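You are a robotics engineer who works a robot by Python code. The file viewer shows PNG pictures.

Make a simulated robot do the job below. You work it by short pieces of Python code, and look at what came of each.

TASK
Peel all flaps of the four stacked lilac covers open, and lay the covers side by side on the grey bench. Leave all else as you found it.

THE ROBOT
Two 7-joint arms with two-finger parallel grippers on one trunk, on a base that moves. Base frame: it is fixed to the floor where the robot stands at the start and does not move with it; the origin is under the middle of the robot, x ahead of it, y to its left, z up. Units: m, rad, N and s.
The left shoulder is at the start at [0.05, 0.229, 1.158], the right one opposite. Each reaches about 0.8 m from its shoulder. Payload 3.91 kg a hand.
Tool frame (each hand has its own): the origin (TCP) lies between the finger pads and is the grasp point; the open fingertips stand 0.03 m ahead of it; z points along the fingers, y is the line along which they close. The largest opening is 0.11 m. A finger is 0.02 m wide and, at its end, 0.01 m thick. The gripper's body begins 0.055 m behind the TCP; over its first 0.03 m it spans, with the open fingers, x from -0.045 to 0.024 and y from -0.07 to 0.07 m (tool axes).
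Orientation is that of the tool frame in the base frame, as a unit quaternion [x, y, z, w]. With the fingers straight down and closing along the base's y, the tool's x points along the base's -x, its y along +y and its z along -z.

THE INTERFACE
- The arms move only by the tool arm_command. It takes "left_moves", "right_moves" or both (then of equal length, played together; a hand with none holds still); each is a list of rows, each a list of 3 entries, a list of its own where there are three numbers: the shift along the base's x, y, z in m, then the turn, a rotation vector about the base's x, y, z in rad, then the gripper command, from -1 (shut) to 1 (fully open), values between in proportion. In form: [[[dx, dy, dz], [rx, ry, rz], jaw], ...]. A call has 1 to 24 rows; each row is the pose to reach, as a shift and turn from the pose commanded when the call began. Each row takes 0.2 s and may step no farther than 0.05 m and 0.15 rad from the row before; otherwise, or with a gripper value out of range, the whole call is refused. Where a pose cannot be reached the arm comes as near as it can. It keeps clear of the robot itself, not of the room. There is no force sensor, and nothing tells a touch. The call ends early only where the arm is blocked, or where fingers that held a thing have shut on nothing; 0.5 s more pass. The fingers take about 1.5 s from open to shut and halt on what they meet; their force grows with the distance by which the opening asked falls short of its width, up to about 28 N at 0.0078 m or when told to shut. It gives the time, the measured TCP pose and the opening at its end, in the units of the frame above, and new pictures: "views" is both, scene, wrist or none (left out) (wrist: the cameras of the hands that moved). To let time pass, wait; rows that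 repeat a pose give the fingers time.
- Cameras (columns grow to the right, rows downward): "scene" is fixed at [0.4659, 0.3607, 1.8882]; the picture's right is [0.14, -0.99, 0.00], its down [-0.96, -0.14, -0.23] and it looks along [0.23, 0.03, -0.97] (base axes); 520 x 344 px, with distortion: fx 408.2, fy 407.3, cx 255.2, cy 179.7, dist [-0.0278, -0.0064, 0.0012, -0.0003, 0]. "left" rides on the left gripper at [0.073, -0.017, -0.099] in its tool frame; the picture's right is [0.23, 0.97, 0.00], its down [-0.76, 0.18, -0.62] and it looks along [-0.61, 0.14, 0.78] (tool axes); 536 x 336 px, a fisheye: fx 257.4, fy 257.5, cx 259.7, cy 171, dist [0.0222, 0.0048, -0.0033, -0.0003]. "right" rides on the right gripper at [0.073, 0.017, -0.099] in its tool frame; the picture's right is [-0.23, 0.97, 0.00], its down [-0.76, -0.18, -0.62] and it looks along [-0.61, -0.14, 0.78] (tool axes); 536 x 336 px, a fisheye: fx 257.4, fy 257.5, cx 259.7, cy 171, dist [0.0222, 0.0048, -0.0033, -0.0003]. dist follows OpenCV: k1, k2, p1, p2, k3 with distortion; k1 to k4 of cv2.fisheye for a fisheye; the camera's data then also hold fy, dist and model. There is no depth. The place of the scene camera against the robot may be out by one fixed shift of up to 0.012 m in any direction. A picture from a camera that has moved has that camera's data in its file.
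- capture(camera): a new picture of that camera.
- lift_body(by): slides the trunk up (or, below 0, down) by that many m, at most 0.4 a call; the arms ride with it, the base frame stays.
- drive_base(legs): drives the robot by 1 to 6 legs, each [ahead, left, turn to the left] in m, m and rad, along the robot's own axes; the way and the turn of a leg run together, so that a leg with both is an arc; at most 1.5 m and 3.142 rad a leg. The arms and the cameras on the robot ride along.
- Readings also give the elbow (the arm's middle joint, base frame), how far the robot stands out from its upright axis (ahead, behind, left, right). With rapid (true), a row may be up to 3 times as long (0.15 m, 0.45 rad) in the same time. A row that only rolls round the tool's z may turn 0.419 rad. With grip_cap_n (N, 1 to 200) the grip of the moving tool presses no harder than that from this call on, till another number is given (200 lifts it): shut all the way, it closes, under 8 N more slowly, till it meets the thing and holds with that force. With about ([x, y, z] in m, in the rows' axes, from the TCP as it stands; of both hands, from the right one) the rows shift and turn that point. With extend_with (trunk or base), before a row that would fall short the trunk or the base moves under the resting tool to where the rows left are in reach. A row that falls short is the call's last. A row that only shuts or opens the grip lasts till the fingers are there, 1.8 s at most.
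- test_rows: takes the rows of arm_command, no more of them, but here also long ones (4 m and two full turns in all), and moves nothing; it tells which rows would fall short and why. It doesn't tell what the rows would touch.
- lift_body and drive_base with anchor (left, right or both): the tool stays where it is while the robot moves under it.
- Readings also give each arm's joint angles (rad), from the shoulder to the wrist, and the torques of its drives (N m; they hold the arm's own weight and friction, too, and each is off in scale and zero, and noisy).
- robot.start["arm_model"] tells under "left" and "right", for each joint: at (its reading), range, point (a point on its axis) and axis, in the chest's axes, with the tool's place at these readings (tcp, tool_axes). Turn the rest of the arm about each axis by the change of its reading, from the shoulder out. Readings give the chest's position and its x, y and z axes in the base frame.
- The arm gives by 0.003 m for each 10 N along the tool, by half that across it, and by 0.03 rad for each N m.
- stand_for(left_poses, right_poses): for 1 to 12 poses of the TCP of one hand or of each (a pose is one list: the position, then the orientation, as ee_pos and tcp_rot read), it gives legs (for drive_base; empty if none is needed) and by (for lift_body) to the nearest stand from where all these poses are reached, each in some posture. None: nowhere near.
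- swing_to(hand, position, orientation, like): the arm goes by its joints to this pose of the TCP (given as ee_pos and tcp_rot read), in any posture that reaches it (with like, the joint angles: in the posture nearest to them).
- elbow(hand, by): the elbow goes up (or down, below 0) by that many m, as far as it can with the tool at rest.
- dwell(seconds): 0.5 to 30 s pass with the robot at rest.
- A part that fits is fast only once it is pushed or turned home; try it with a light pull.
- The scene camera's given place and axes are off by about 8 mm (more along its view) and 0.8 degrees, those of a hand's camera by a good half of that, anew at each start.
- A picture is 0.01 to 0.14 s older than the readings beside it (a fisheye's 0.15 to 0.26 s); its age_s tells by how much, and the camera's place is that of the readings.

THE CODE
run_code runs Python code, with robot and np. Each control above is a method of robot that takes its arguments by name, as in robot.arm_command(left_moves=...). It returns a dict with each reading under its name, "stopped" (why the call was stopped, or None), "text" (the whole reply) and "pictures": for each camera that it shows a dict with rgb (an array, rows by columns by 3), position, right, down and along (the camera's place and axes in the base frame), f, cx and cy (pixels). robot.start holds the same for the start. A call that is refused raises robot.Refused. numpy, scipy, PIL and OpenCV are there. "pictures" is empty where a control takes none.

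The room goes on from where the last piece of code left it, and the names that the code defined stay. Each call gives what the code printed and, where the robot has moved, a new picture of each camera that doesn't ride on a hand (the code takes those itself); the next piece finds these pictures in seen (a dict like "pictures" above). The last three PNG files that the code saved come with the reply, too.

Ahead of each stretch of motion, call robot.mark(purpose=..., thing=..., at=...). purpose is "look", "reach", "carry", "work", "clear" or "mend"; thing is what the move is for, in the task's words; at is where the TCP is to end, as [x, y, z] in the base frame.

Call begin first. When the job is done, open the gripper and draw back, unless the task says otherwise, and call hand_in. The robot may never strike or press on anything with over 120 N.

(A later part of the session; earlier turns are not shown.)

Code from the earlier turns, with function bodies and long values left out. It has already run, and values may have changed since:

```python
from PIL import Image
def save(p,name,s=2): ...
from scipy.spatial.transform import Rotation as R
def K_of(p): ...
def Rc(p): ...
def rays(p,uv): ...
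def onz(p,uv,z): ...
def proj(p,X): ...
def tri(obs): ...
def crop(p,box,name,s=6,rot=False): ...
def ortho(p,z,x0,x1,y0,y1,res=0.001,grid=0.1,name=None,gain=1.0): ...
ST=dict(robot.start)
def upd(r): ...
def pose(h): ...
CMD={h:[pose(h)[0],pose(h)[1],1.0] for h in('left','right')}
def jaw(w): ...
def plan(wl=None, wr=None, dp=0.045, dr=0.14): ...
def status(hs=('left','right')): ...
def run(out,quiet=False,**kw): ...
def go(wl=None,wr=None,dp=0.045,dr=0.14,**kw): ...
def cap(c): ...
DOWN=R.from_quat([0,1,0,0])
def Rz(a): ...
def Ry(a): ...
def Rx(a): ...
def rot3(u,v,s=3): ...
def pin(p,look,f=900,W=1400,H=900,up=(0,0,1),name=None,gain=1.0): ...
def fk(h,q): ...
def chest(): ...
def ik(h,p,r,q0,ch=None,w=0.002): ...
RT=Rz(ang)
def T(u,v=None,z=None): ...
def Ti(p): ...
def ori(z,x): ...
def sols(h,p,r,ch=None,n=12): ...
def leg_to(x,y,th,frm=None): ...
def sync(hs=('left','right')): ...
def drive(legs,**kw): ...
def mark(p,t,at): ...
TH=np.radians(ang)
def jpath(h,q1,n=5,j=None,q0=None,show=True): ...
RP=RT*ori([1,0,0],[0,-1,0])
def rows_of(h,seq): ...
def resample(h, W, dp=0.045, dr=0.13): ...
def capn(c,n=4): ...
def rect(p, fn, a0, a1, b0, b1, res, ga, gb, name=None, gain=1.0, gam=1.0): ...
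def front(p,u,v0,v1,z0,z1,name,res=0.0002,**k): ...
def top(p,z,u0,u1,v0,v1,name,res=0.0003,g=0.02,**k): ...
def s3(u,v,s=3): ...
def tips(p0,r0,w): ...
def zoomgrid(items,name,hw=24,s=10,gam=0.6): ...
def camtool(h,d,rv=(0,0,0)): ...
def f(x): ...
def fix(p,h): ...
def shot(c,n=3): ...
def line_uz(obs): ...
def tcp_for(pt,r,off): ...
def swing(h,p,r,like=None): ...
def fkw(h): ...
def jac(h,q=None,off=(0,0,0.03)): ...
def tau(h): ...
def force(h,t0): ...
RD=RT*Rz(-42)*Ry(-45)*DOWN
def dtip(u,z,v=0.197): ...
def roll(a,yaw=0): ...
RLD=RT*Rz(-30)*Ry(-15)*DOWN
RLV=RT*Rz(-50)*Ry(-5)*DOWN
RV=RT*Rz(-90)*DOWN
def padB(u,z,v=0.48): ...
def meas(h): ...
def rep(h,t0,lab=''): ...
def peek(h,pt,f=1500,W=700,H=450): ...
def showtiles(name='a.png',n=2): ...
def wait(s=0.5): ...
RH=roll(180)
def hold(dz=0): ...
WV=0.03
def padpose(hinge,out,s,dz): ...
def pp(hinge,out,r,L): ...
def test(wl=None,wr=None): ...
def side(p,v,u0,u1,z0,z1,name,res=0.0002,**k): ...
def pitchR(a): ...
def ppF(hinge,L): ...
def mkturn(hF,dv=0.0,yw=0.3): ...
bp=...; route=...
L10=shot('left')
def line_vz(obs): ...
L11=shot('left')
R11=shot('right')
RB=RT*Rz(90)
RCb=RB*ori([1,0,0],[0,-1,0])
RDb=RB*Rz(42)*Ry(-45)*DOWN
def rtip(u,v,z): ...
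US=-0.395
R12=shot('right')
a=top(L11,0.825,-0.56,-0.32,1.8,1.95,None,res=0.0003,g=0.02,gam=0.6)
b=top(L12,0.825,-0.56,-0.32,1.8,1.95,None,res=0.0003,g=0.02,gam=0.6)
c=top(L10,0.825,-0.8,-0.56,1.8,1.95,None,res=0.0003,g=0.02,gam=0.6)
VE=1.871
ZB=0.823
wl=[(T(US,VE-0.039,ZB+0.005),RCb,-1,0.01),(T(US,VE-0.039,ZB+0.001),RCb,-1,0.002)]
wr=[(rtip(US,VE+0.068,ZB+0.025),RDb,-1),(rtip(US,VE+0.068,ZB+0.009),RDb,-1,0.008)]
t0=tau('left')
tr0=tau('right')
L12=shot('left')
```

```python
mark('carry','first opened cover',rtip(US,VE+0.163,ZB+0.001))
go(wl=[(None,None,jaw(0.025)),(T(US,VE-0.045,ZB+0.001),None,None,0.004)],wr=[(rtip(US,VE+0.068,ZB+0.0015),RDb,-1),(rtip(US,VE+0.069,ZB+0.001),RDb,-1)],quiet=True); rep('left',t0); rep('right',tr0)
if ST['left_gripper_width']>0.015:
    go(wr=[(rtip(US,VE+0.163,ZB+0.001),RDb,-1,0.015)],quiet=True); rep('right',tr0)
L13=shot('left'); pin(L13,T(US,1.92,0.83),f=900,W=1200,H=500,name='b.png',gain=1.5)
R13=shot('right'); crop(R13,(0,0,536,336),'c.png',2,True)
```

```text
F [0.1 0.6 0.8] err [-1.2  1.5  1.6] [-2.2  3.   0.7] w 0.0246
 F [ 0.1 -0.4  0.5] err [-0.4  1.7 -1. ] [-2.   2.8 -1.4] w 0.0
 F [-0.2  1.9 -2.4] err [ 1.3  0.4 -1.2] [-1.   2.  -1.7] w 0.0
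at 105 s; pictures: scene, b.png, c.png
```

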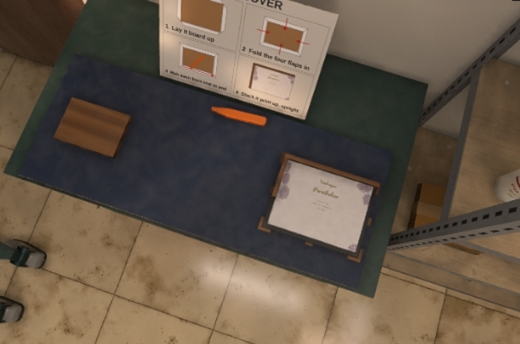

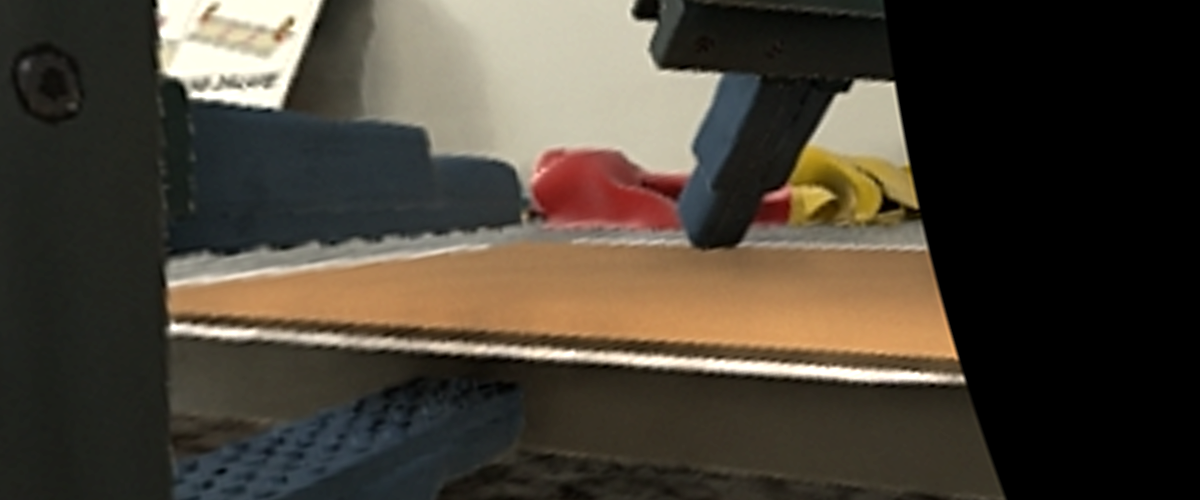

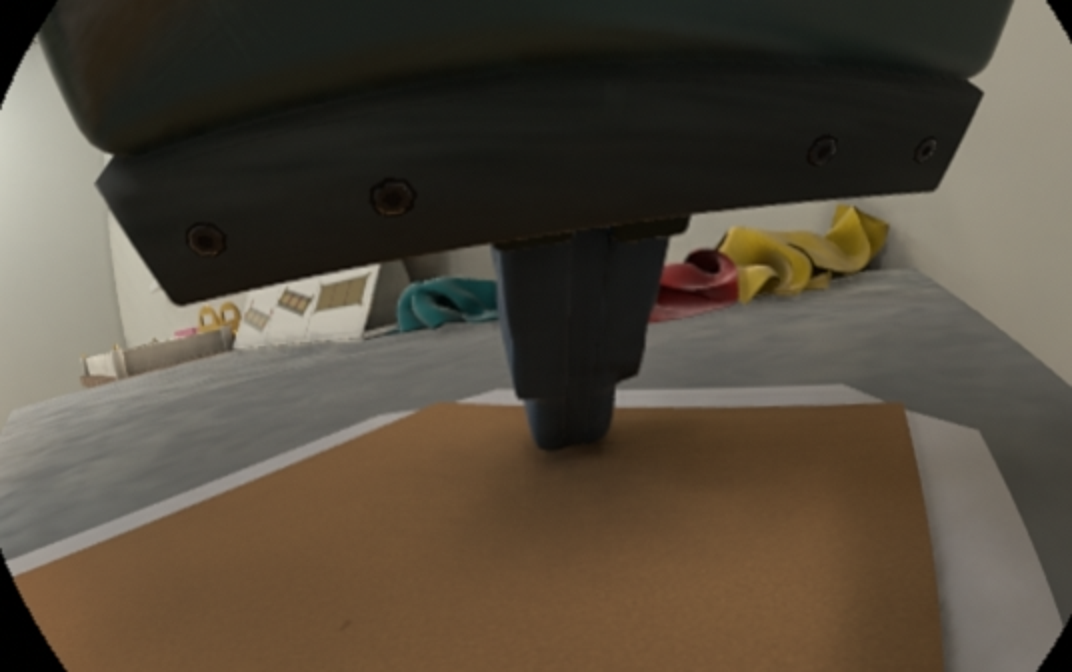

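```python
def topB(p,z,u0,u1,v0,v1,name,res=0.0004,g=0.02,**k): return rect(p,lambda a,b:T(np.c_[a,b,np.full(len(a),z)]),u0,u1,v1,v0,res,g,g,name,**k)
def frontB(p,v,u0,u1,z0,z1,name,res=0.00015,**k): return rect(p,lambda a,b:T(np.c_[a,np.full(len(a),v),b]),u0,u1,z1,z0,res,0.02,0.005,name,**k)
print(Ti(L13['position']),Ti(R13['position']))
a=topB(R13,0.824,-0.55,-0.24,1.8,2.2,None,res=0.0005,gam=0.7); b=topB(L13,0.824,-0.55,-0.24,1.8,2.2,None,res=0.0005,gam=0.7)
Image.fromarray(np.hstack([a,b])).save('a.png')
frontB(L13,VE+0.163,-0.47,-0.33,0.805,0.85,'b.png',gam=0.7)
for z in(0.821,0.823,0.825):
    c=Ti(onz(R13,[rot3(451,403,2),rot3(904,405,2)],z)); print(z,c,np.linalg.norm(c[0]-c[1]))
```

```text
[-0.3231  1.7249  0.8428] [-0.3227  1.9279  0.8693]
0.821 [[-0.4738  2.0703  0.821 ]
 [-0.3106  2.0701  0.821 ]] 0.16322559461394862
0.823 [[-0.4675  2.0644  0.823 ]
 [-0.3111  2.0642  0.823 ]] 0.156462128648903
0.825 [[-0.4613  2.0585  0.825 ]
 [-0.3116  2.0583  0.825 ]] 0.14969866268385745
at 105 s; pictures: a.png, b.png
```

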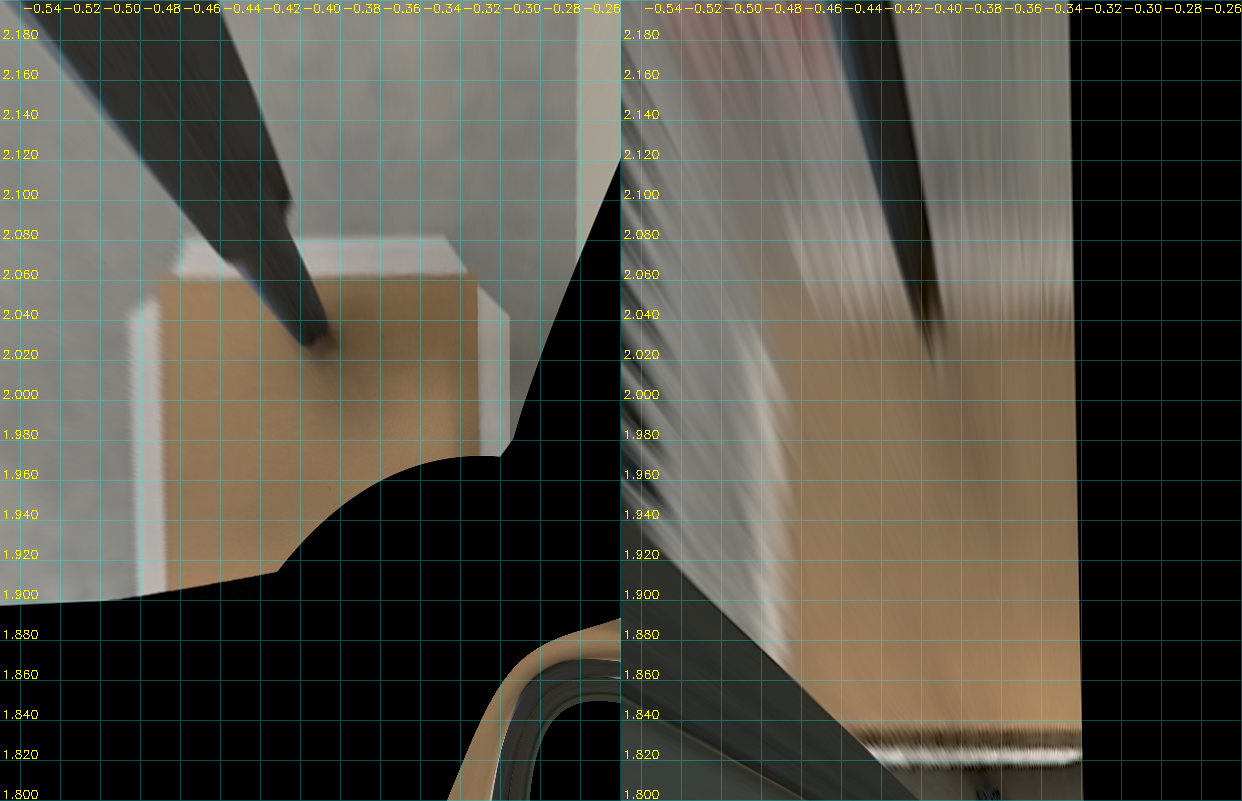

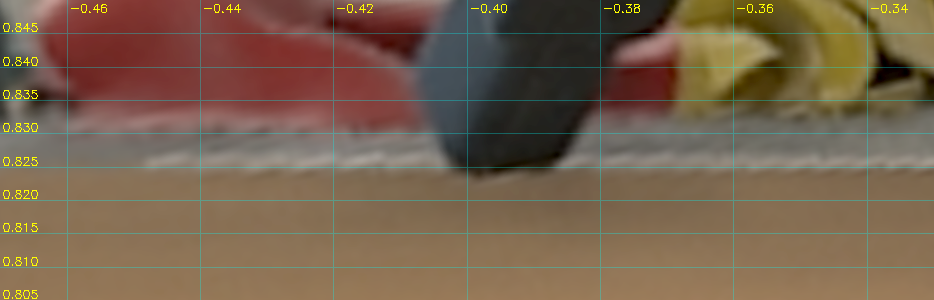

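```python
ZB=0.820
mark('mend','first opened cover',rtip(US,VE+0.163,ZB-0.001))
go(wr=[(rtip(US,VE+0.15,ZB+0.009),RDb,-1),(rtip(US,VE+0.082,ZB+0.008),RDb,-1)],quiet=True); tr0=tau('right'); rep('right',tr0)
go(wr=[(rtip(US,VE+0.082,ZB-0.001),RDb,-1,0.003)],quiet=True); rep('right',tr0); print(tr0,tau('right'))
if force('right',tr0)[2]>2.5:
    go(wr=[(rtip(US,VE+0.163,ZB-0.001),RDb,-1,0.015)],quiet=True); rep('right',tr0); print(tau('right'))
L13=shot('left'); pin(L13,T(US,1.92,0.83),f=900,W=1200,H=500,name='b.png',gain=1.5)
R13=shot('right'); crop(R13,(0,0,536,336),'c.png',2,True)
```

```text
F [0. 0. 0.] err [ 1.8  2.4 -1.2] [ 0.8  3.  -2.7] w 0.0
 F [1.8 0.6 6.5] err [0.5 2.8 4.6] [0.9 1.9 3.3] w 0.0
[21.01 -0.38  4.37  2.59  0.03  0.65  0.05] [14.2  -0.01  2.28  2.15  0.22 -0.16  0.15]
 F [ 0.7 -3.5  7.6] err [-4.2  1.5  3.2] [-2.8 -0.6  3.2] w 0.0
[17.88  0.76  1.68  0.97 -0.55  0.16  0.06]
at 108 s; pictures: scene, b.png, c.png
```

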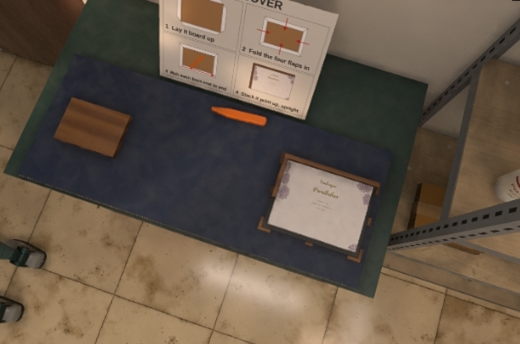

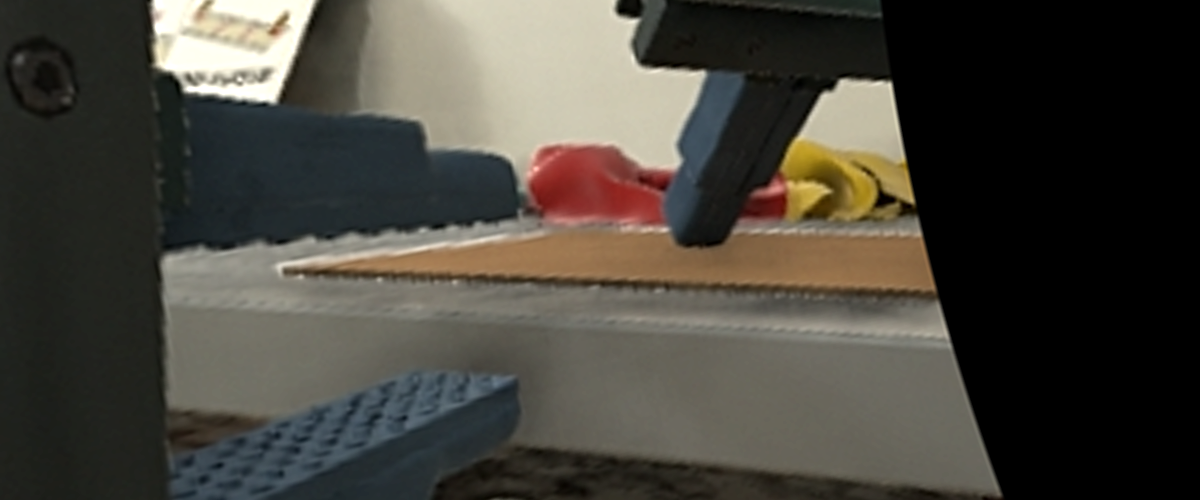

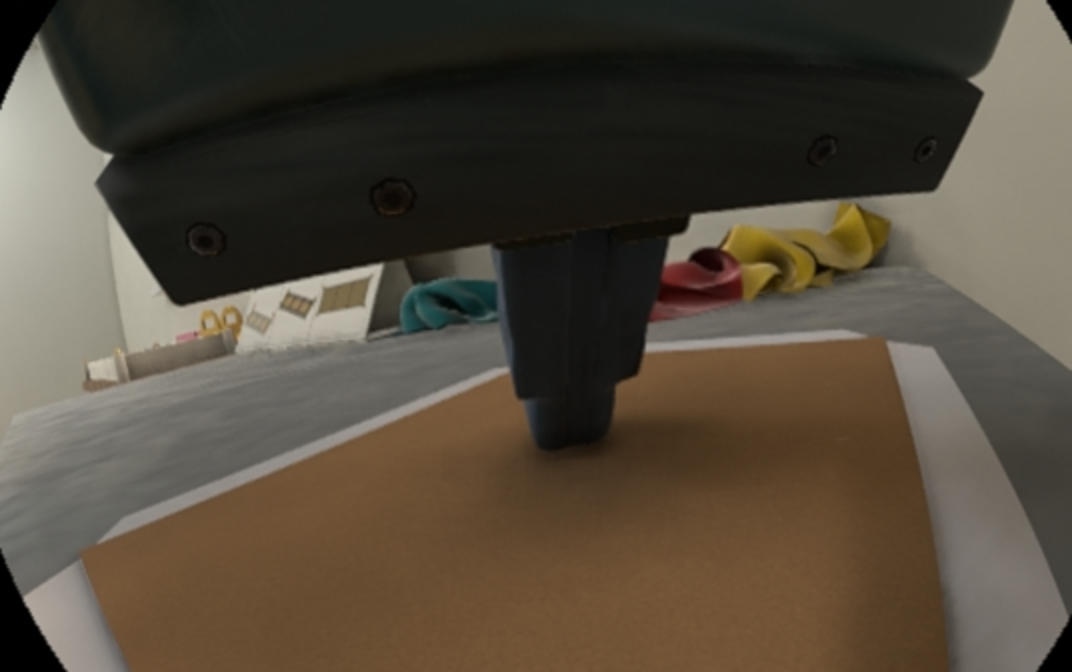

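```python
def RL(): return R.from_euler('z',ST['robot x, y, heading'][2])
def Lc(x,y,z): return np.array([*ST['robot x, y, heading'][:2],0])+RL().apply([x,y,z])
def leave_plan(show=False):
    rl=RL()*RT.inv()
    l1=(CMD['left'][0]+RL().apply([0.0,0.03,0.11]),RL()*Rz(-10)*RL().inv()*CMD['left'][1],-1)
    r0=(CMD['right'][0]+[0,0,0.02],None,-1,0.012)
    r1=(Lc(0.60,-0.16,0.97),rl*RT*Rz(30)*Ry(-55)*DOWN,-1)
    qa,e1,_=ik('left',l1[0],l1[1],ST['left_joint angles'])
    lf=(Lc(0.54,0.05,1.02),rl*RD,-1)
    qb,e2,_=ik('left',lf[0],lf[1],[1.1,0.3,-1.2,1.6,0.9,-1.0,0.3])
    WL=jpath('left',qb,8,q0=qa,show=show); WL[-1]=lf
    rf=(Lc(0.44,-0.21,0.96),rl*RP,jaw(0.025)); rv=(rf[1]*r1[1].inv()).as_rotvec()
    WR=[(r1[0]+(rf[0]-r1[0])*s,R.from_rotvec(rv*s)*r1[1],-1+(rf[2]+1)*s) for s in np.arange(1,9)/8]
    if show: print(qa,qb,e1,e2)
    return [(CMD['left'][0]+[0,0,0.015],None,None),l1]+WL,[r0,r1]+WR
wl,wr=leave_plan(True); test(wl,wr)
```

```text
[-0.395  1.832  0.996] z [0.4  0.89 0.22] elb [-0.75  1.55  0.92]
[-0.368  1.82   1.04 ] z [0.61 0.72 0.34] elb [-0.76  1.56  0.94]
[-0.346  1.802  1.061] z [0.79 0.52 0.32] elb [-0.77  1.58  0.96]
[-0.335  1.789  1.06 ] z [0.92 0.36 0.17] elb [-0.78  1.59  0.98]
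[-0.341  1.789  1.045] z [ 0.96  0.28 -0.07] elb [-0.78  1.6   1.  ]
[-0.367  1.804  1.025] z [ 0.9   0.3  -0.33] elb [-0.79  1.61  1.02]
[-0.412  1.831  1.014] z [ 0.73  0.39 -0.56] elb [-0.8   1.61  1.04]
[-0.475  1.862  1.02 ] z [ 0.47  0.53 -0.71] elb [-0.81  1.62  1.06]
[ 0.5338  0.3356 -1.195   1.8483  2.2787  1.0662 -0.1713] [ 1.1632  0.5968 -1.0716  1.8456  1.0105 -1.1705  0.3991] 2.2068159491578638e-05 8.512017312837766e-06
every row is in reach
at 108 s; pictures: scene
```

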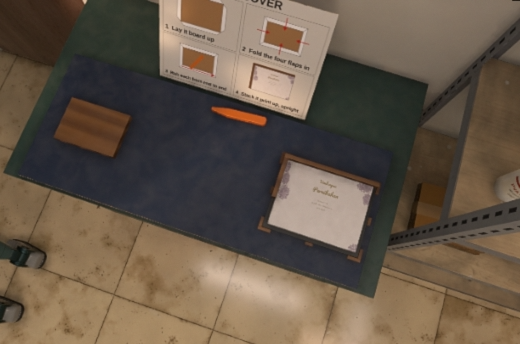

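```python
from scipy.spatial import cKDTree
def boxpts(x,y,z,n=(3,7,3)): return np.array(np.meshgrid(np.linspace(*x,n[0]),np.linspace(*y,n[1]),np.linspace(*z,n[2]))).reshape(3,-1).T
def handpts(h,w):
    cy=0.017 if h=='right' else -0.017
    return np.vstack([boxpts((-.01,.01),(-w/2-.015,w/2+.015),(-.055,.03),(2,4,5)),boxpts((-.045,.024),(-.07,.07),(-.12,-.055),(4,8,4)),boxpts((-.045,.045),(-.045,.045),(-.24,-.12),(4,4,6)),boxpts((.058,.095),(cy-.02,cy+.02),(-.125,-.088),(3,3,3))])
def gap(wl,wr):
    o=plan(wl,wr); g=[]; zl=[]
    for a,b in zip(o['left'],o['right']):
        A=a[0]+a[1].apply(handpts('left',(a[2]+1)*.055)); B=b[0]+b[1].apply(handpts('right',(b[2]+1)*.055))
        g.append(cKDTree(A).query(B)[0].min())
    print('rows',len(g),'min gap',round(min(g),3),'at',int(np.argmin(g))); return min(g)
def leave_plan(show=False):
    rl=RL()*RT.inv()
    l1=(Lc(0.49,0.11,0.945),RL()*Rz(-10)*RL().inv()*CMD['left'][1],-1)
    r0=(CMD['right'][0]+[0,0,0.02],None,-1,0.012)
    r1=(Lc(0.60,-0.19,0.97),rl*RT*Rz(30)*Ry(-55)*DOWN,-1)
    qa,e1,_=ik('left',l1[0],l1[1],ST['left_joint angles'])
    lf=(Lc(0.56,0.10,1.02),rl*RT*Rz(-42)*Ry(-30)*DOWN,-1)
    qb,e2,_=ik('left',lf[0],lf[1],[1.1,0.3,-1.2,1.6,0.9,-1.0,0.3])
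    WL=jpath('left',qb,8,q0=qa,show=show); WL[-1]=lf
    rf=(Lc(0.44,-0.22,0.96),rl*RP,jaw(0.025)); rv=(rf[1]*r1[1].inv()).as_rotvec()
    WR=[(r1[0]+(rf[0]-r1[0])*s,R.from_rotvec(rv*s)*r1[1],-1+(rf[2]+1)*s) for s in np.arange(1,9)/8]
    return [(CMD['left'][0]+[0,0,0.015],None,None),l1]+WL,[r0,r1]+WR
wl,wr=leave_plan()
if gap(wl,wr)>0.035 and test(wl,wr):
    mark('clear','first opened cover',wl[-1][0])
    go(wl,wr)
    L14=shot('left'); topB(L14,0.821,-0.6,-0.22,1.84,2.26,'a.png',res=0.0005); crop(L14,(0,0,536,336),'b.png',2,True); print(ST['stands out'])
```

```text
rows 31 min gap 0.075 at 1
every row is in reach
left pos [0.2701 2.0097 1.0218] err [-0.0003  0.0035  0.0018] rerr [ 0.001 -0.001  0.003] w 0.0 
   q [1.731, 0.651, -1.703, 1.639, 1.552, -1.023, 0.293] tau [16.23, -0.49, 6.33, -1.0, -0.26, 0.32, 0.01] elb [-0.0679, 1.8102, 1.1977]
right pos [0.5644 1.8325 0.9594] err [-0.0008 -0.0007 -0.0006] rerr [-0.004  0.002 -0.002] w 0.0248 
   q [0.347, 1.033, -1.086, 2.318, -0.853, -1.168, 0.086] tau [8.73, 3.93, 3.73, 2.92, -0.87, -0.13, 0.03] elb [0.7735, 1.4714, 0.9979]
t 115.2 base [0.2733, 1.4373, 1.399] chest [0.2732, 1.4392, 1.1584]
[0.593, 0.295, 0.466, 0.552]
at 115 s; pictures: scene, a.png, b.png
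```

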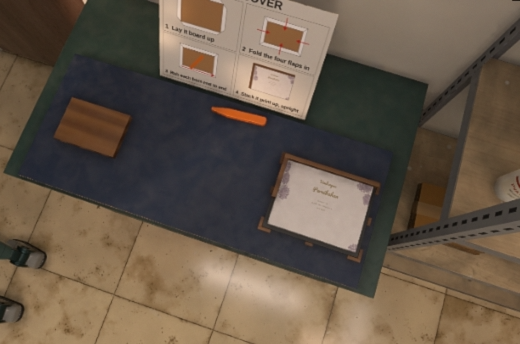

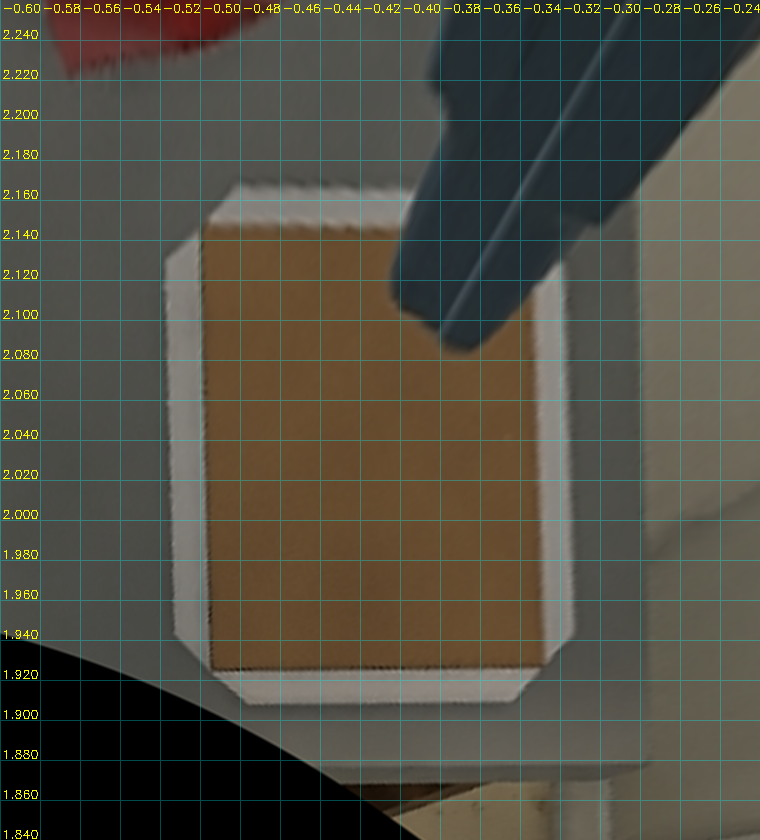

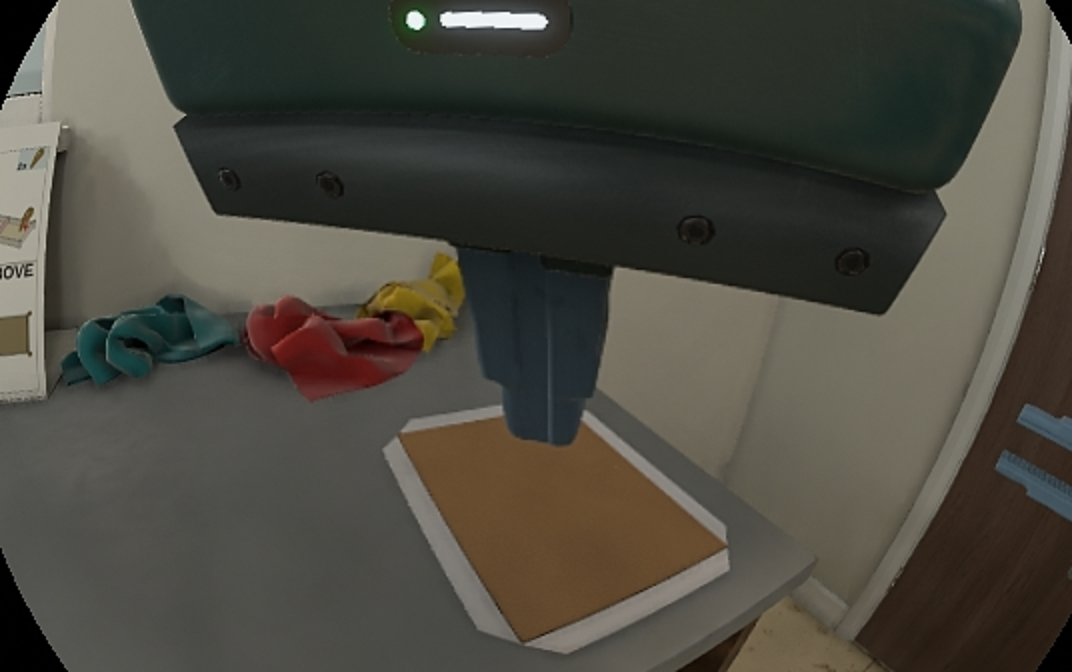

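```python
def basepose(): b=ST['robot x, y, heading']; p=Ti([b[0],b[1],0]); return np.array([p[0],p[1],np.degrees(b[2]-TH)])
mark('reach','stack of lilac covers',dtip(0.222,0.872))
r=drive(route([bp(-0.92,0.78,0)])); print(basepose())
if not r['stopped']:
    r=drive(route([bp(-0.425,0.36,0)])); print(basepose())
    status()
    L15=shot('left'); a=top(L15,0.873,-0.05,0.3,0.04,0.40,None,res=0.0005); b=top(shot('scene'),0.875,-0.05,0.3,0.04,0.40,None,res=0.0005)
    Image.fromarray(np.hstack([a,b])).save('a.png')
```

```text
stopped None [-0.3225, 0.9837, -0.172] t 119.8
[-0.9283  0.7702  0.3028]
stopped None [0.0854, 0.5021, -0.159] t 123.9
[-0.4418  0.3681  1.0477]
left pos [0.6568 0.5121 1.0227] err [0. 0. 0.] rerr [0. 0. 0.] w 0.0 
   q [1.731, 0.651, -1.703, 1.641, 1.552, -1.023, 0.293] tau [15.86, 0.26, 6.73, -0.8, -0.17, 0.44, -0.03] elb [0.454, 0.8464, 1.1941]
right pos [0.4881 0.2152 0.9585] err [0. 0. 0.] rerr [0. 0. 0.] w 0.0248 
   q [0.349, 1.031, -1.084, 2.316, -0.852, -1.168, 0.087] tau [8.83, 4.15, 3.77, 2.94, -0.91, -0.16, 0.04] elb [0.1285, 0.0, 0.9978]
t 123.9 base [0.0854, 0.5021, -0.159] chest [0.0879, 0.4993, 1.1585]
at 124 s; pictures: scene, a.png
```

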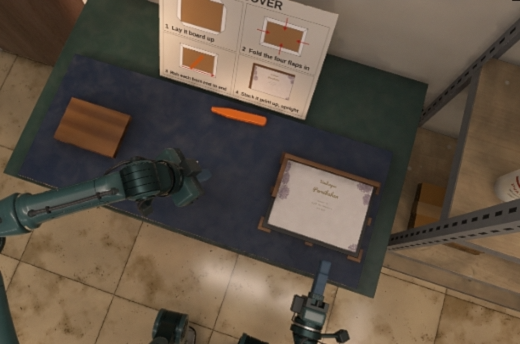

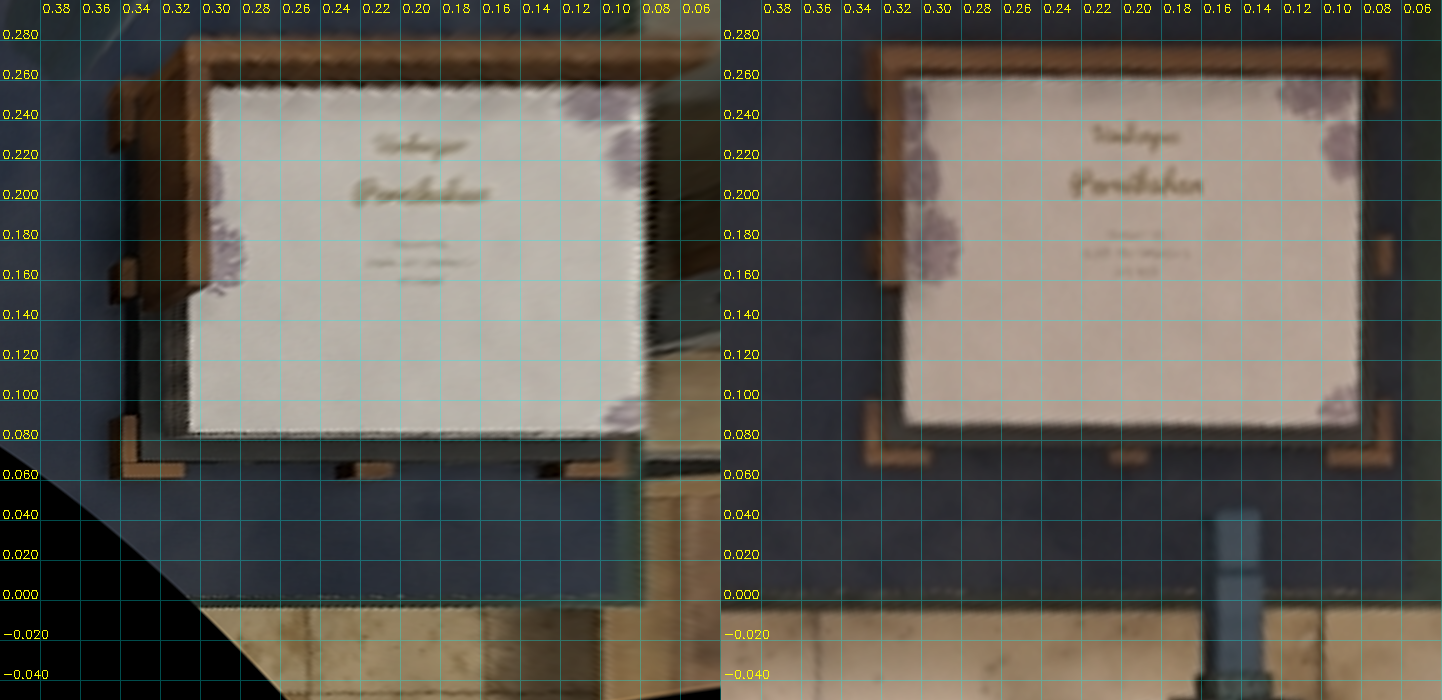

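```python
NAMES={1:'first',2:'second',3:'third',4:'fourth'}
def trim(h):
    m=(pose(h)[0]+fkw(h))/2; print('trim',h,(RT.inv().apply(m-CMD[h][0])*1000).round(1)); CMD[h][0]=m
def pick1(k):
    global t0
    dz=-0.004*(k-1)
    wl=[(dtip(0.20,0.925,0.25),RD,-1),(dtip(0.22,0.893+dz,0.2),RD,-1,0.025),(dtip(0.22,0.885+dz,0.2),RD,-1,0.005)]
    wr=[(T(-0.03,0.185,0.905),RP,jaw(0.025)),(T(-0.036,0.194,0.88+dz),RP,jaw(0.022)),(T(-0.036,0.194,0.877+dz),RP,jaw(0.022))]
    if not(gap(wl,wr)>0.03 and test(wl+[(dtip(0.22,0.8755+dz,0.2),RD,-1),(dtip(0.098,0.8755+dz,0.2),RD,-1)],wr+[wr[-1]]*2)): return False
    mark('reach',NAMES[k]+' lilac cover',dtip(0.22,0.8755+dz,0.2))
    if go(wl,wr)['stopped']: return False
    trim('left'); trim('right'); t0=tau('left')
    go([(dtip(0.22,0.8755+dz,0.2),RD,-1,0.004)],[(T(-0.037,0.194,0.876+dz),RP,None)],quiet=True); rep('left',t0)
    return force('left',t0)[2]>2.5
def pick2(k,u):
    dz=-0.004*(k-1)
    mark('work',NAMES[k]+' lilac cover',dtip(0.098,0.8755+dz,0.199))
    go([(dtip(u,0.8755+dz,0.199),RD,-1,0.015)],quiet=True); rep('left',t0)
    p=shot('right'); pin(p,T(0.0,0.21,0.87),f=600,W=1100,H=600,name='b.png',gain=1.5)
    top(shot('scene'),0.877+dz,-0.1,0.32,-0.02,0.4,'c.png',res=0.0006,gam=0.7)
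ok=pick1(2); print(ok)
if ok: pick2(2,0.098)
```

```text
rows 11 min gap 0.114 at 10
every row is in reach
left pos [0.6998 0.2293 0.9085] err [ 0.0015 -0.002  -0.0004] rerr [0.001 0.004 0.002] w 0.0 
   q [1.363, -0.267, -1.642, 0.562, 1.361, -0.614, 0.161] tau [17.97, -1.1, 3.42, 0.67, -0.18, 0.59, 0.02] elb [0.4423, 0.5727, 1.098]
right pos [0.453  0.2591 0.8733] err [-0.0011 -0.      0.0003] rerr [0.004 0.004 0.001] w 0.0217 
   q [0.192, 0.841, -1.21, 2.131, -1.168, -1.244, 0.188] tau [7.49, 3.74, 3.01, 3.53, -0.89, -0.11, 0.06] elb [0.1173, 0.0429, 0.9457]
t 126.6 base [0.0856, 0.5018, -0.159] chest [0.0892, 0.4994, 1.1586]
trim left [ 2.1 -1.7 -1.1]
trim right [-0.7 -0.  -0. ]
 F [-0.8  1.5 10. ] err [-0.3  0.3  3.4] [ 0.8 -0.2  3.1] w 0.0
True
 F [ 3.6 -2.6  3.1] err [1.7 1.5 3.2] [1.9 1.7 3.5] w 0.0
at 130 s; pictures: scene, b.png, c.png
```

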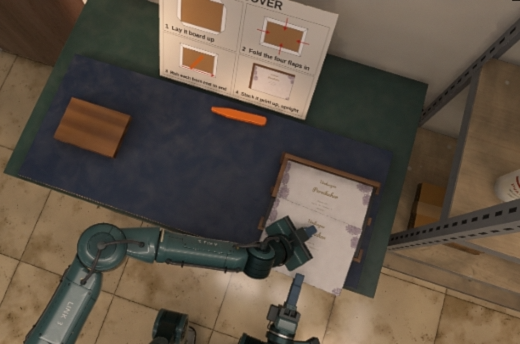

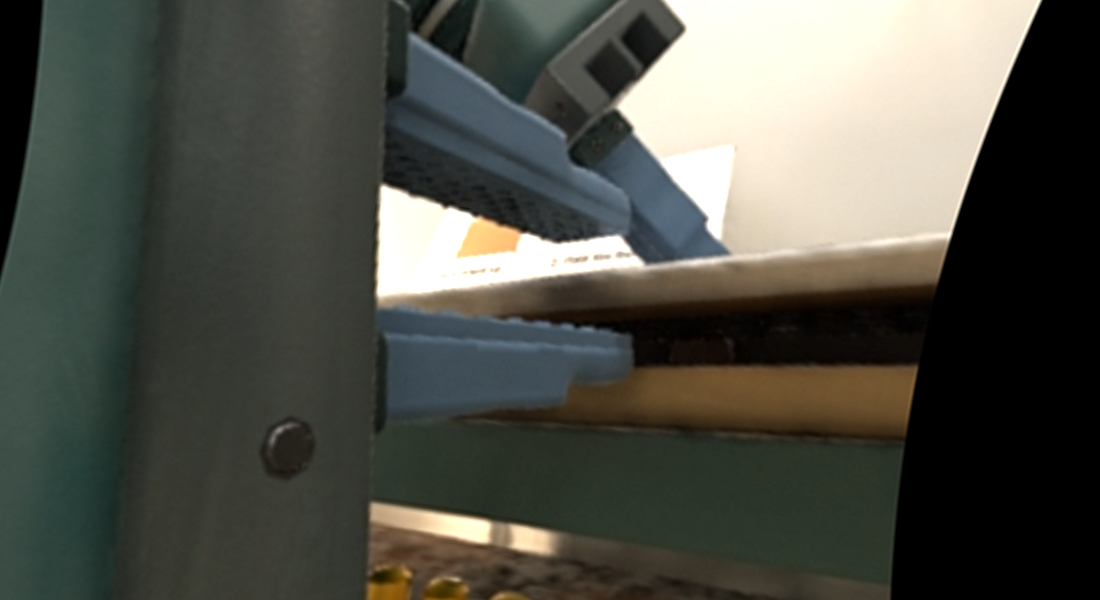

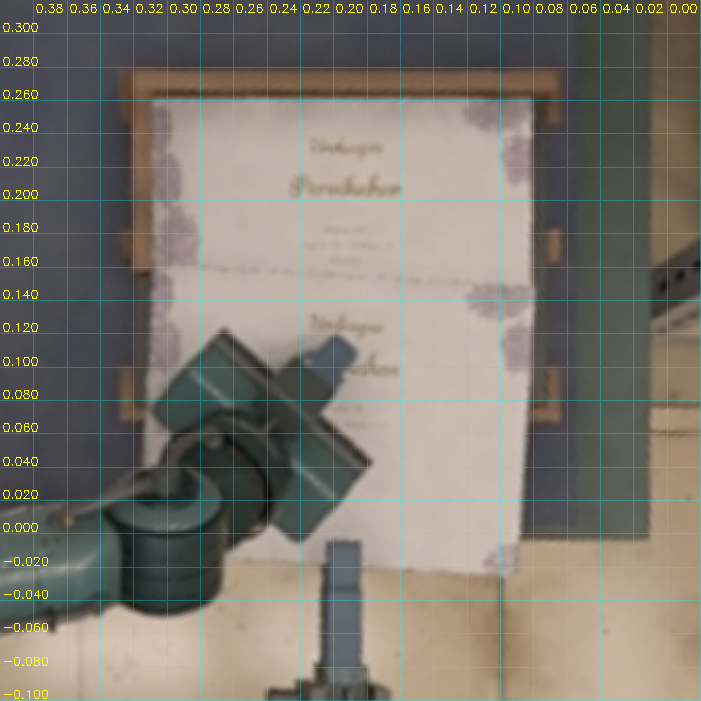

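```python
k=2; dz=-0.004
RPy=RT*Rz(-3.2)*RT.inv()*RP
go([(dtip(0.089,0.8755+dz,0.199),RD,-1,0.005)],[(T(-0.034,0.2025,0.876+dz),RPy,None)],quiet=True); rep('left',t0)
mark('reach','second lilac cover',CMD['right'][0])
go(wr=[(None,None,-1)])
p=shot('right'); pin(p,T(0.0,0.21,0.87),f=600,W=1100,H=600,name='b.png',gain=1.5)
top(shot('scene',6),0.877+dz,-0.1,0.2,0.04,0.36,'c.png',res=0.0004,gam=0.7)
```

```text
F [ 4.  -2.8  1.6] err [2.2 1.6 5.3] [1.6 1.7 3.9] w 0.0
right pos [0.4575 0.2662 0.8737] err [-0.0001 -0.001   0.0017] rerr [ 0.002 -0.002 -0.001] w 0.0026 
   q [0.192, 0.771, -1.201, 2.11, -1.164, -1.299, 0.134] tau [6.9, 2.42, 2.41, 3.14, -0.83, -0.07, 0.12] elb [0.1193, 0.0564, 0.9287]
t 130.9 base [0.0856, 0.5019, -0.159] chest [0.0895, 0.4999, 1.1579]
at 131 s; pictures: scene, b.png, c.png
```

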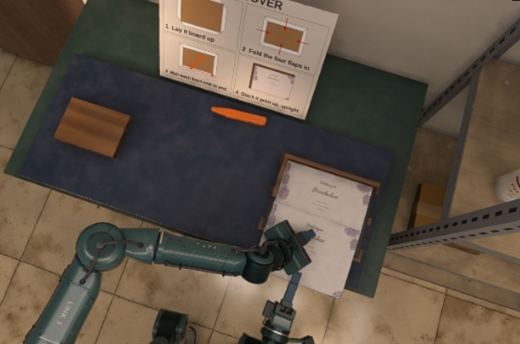

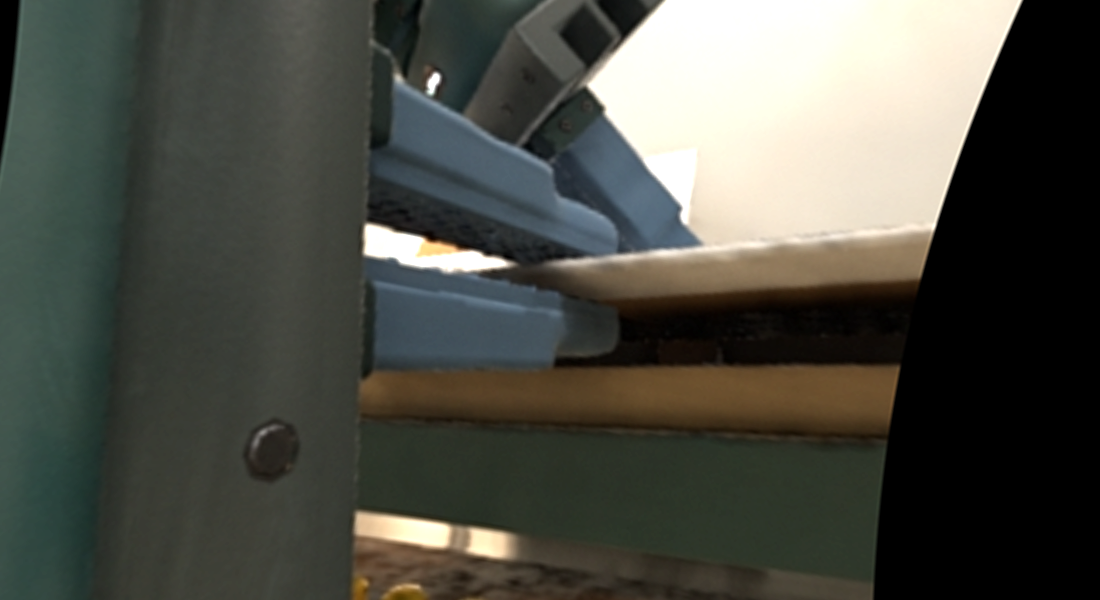

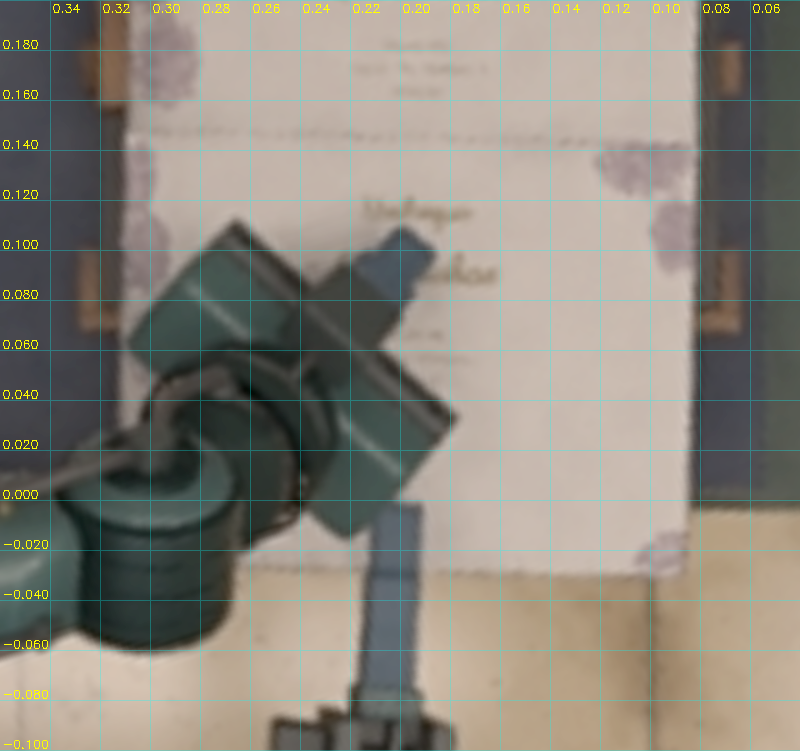

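```python
def flip(k,yaw=0,V=0.49):
    global HOLD,RH,t0,tr0
    dz=-0.004*(k-1); RH=roll(180,yaw); HOLD=T(-0.036,V,0.875)
    l0=CMD['left'][0]; p0=Ti(CMD['right'][0])
    wl=[(l0+RT.apply([0,0.012,0.024]),RD,-1),(T(0.09,0.38,1.0),RD,-1),(T(0.1,0.55,1.03),RLD,-1),(T(0.1,0.62,1.03),RLD,-1),(T(0.1,0.65,1.03),RT*Rz(-40)*Ry(-10)*DOWN,-0.8),(T(0.095,0.63,1.035),RLV,jaw(WV)),(T(0.08,0.58,0.995),RLV,jaw(WV)),(T(0.08,0.578,0.993),RLV,jaw(WV),0.002)]
    wr=[(None,None,None),(T(p0[0],p0[1],0.895),None,-1),(T(-0.01,0.23,0.98),roll(25),-1),(T(0.01,0.30,1.025),roll(75),-1),(T(0.01,0.38,1.015),roll(125),-1),(T(-0.01,0.45,0.955),roll(168),-1),(HOLD+[0,0,0.002],RH,-1),(HOLD,RH,-1)]
    if not(gap(wl,wr)>0.02 and test(wl,wr)): return False
    mark('carry',NAMES[k]+' lilac cover',HOLD)
    if go(wl,wr)['stopped']: return False
    trim('left'); trim('right'); t0=tau('left'); tr0=tau('right')
    global Lf,Rf
    Lf=shot('left'); Rf=shot('right')
    top(Lf,0.876,-0.08,0.18,0.34,0.64,'a.png',res=0.00025,g=0.02)
    front(Rf,0.12,0.40,0.56,0.85,0.90,'c.png',res=0.00012); print(Ti(Lf['position']),Ti(Rf['position']),Ti(CMD['right'][0]))
    return True
print(flip(2,1.7))
```

```text
rows 35 min gap 0.052 at 0
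every row is in reach
left pos [0.6359 0.6173 0.9958] err [-0.0002  0.0006  0.0028] rerr [ 0.001 -0.001  0.006] w 0.0301 
   q [1.824, 0.709, -1.859, 1.559, 1.77, -1.368, -0.077] tau [15.18, -1.08, 6.35, -1.53, -0.04, 0.04, -0.05] elb [0.4427, 0.8666, 1.2162]
right pos [0.5081 0.5515 0.8746] err [ 0.0017  0.001  -0.0004] rerr [-0.     0.     0.004] w 0.0025 
   q [0.916, -0.155, -1.976, 1.491, -0.567, -1.85, -2.852] tau [13.81, -3.38, 4.2, 2.11, -1.09, -0.31, 0.11] elb [0.3444, 0.2933, 0.9684]
t 138.6 base [0.0856, 0.5019, -0.159] chest [0.0899, 0.4997, 1.1583]
trim left [0.1 0.3 2.1]
trim right [ 1.7  1.3 -1. ]
[0.0119 0.628  1.0903] [-0.1304  0.5531  0.8918] [-0.0343  0.4913  0.874 ]
True
at 139 s; pictures: scene, a.png, c.png
```

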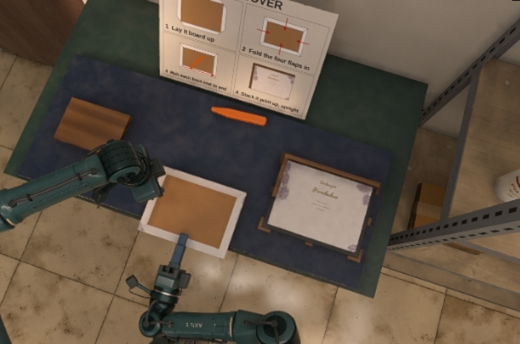

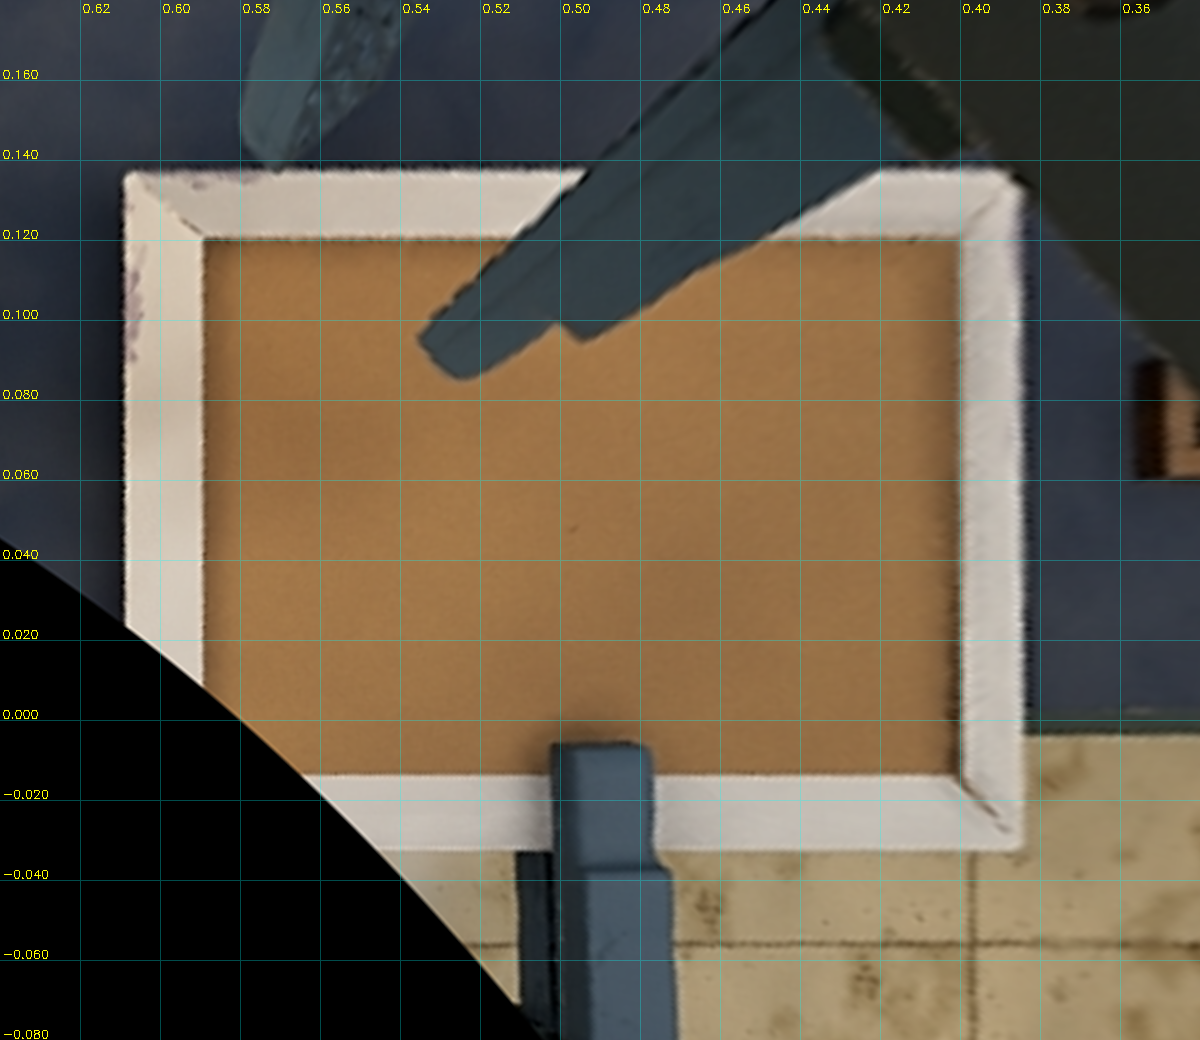

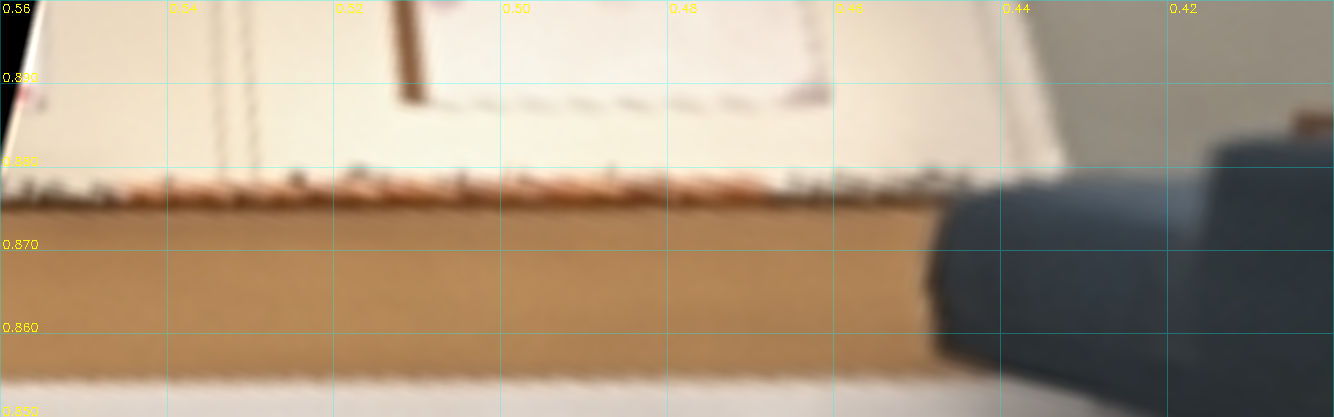

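```python
APP=[(-0.025,0.014,0.045),(-0.025,0.004,0.01)]
CATCH=[(-0.0245,-0.001,0.003),(-0.017,-0.001,0.003),(-0.016,0.003,0.002),(-0.0145,0.0065,0.002)]
OVER=[(-0.012,0.010,0.003),(-0.007,0.011,0.0055),(0.0,0.008,0.008),(0.012,0.003,0.007),(0.0185,0.0,0.008),(0.0185,-0.006,0.003),(0.019,-0.0065,0.003),(0.02,0.02,0.015)]
def peel(k,name,hinge,out,r,via=None):
    global t0
    wl=(via or [])+pp(hinge,out,r,APP)
    if not test(wl+pp(hinge,out,r,CATCH+OVER)): return None
    mark('reach','%s flap of the %s cover'%(name,NAMES[k]),wl[-1][0])
    if go(wl,quiet=True)['stopped']: return None
    trim('left'); t0=tau('left'); dr_=meas('right')-Ti(CMD['right'][0]); print('right off',(dr_*1000).round(1),ST['chest position'])
    mark('work','%s flap of the %s cover'%(name,NAMES[k]),padpose(hinge,out,0.02,0.02))
    if go(pp(hinge,out,r,CATCH+OVER),quiet=True)['stopped']: return None
    rep('left',t0)
    return shot('left')
ZC=0.874; CV=0.4965
p=peel(2,'back',[0.138,CV,ZC],[1,0,0],RV)
top(p,ZC,0.04,0.2,CV-0.15,CV+0.1,'a.png',res=0.00025)
front(shot('right'),0.14,0.40,0.56,0.85,0.90,'c.png',res=0.00012)
```

```text
every row is in reach
trim left [-2.   0.  -2.2]
right off [ 0.4 -0.4  0.4] [0.0898, 0.4996, 1.1576]
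 F [ 0.8 -0.2 -0.4] err [0.6 0.8 2.3] [2.2 2.1 1.2] w 0.0301
at 145 s; pictures: scene, a.png, c.png
```

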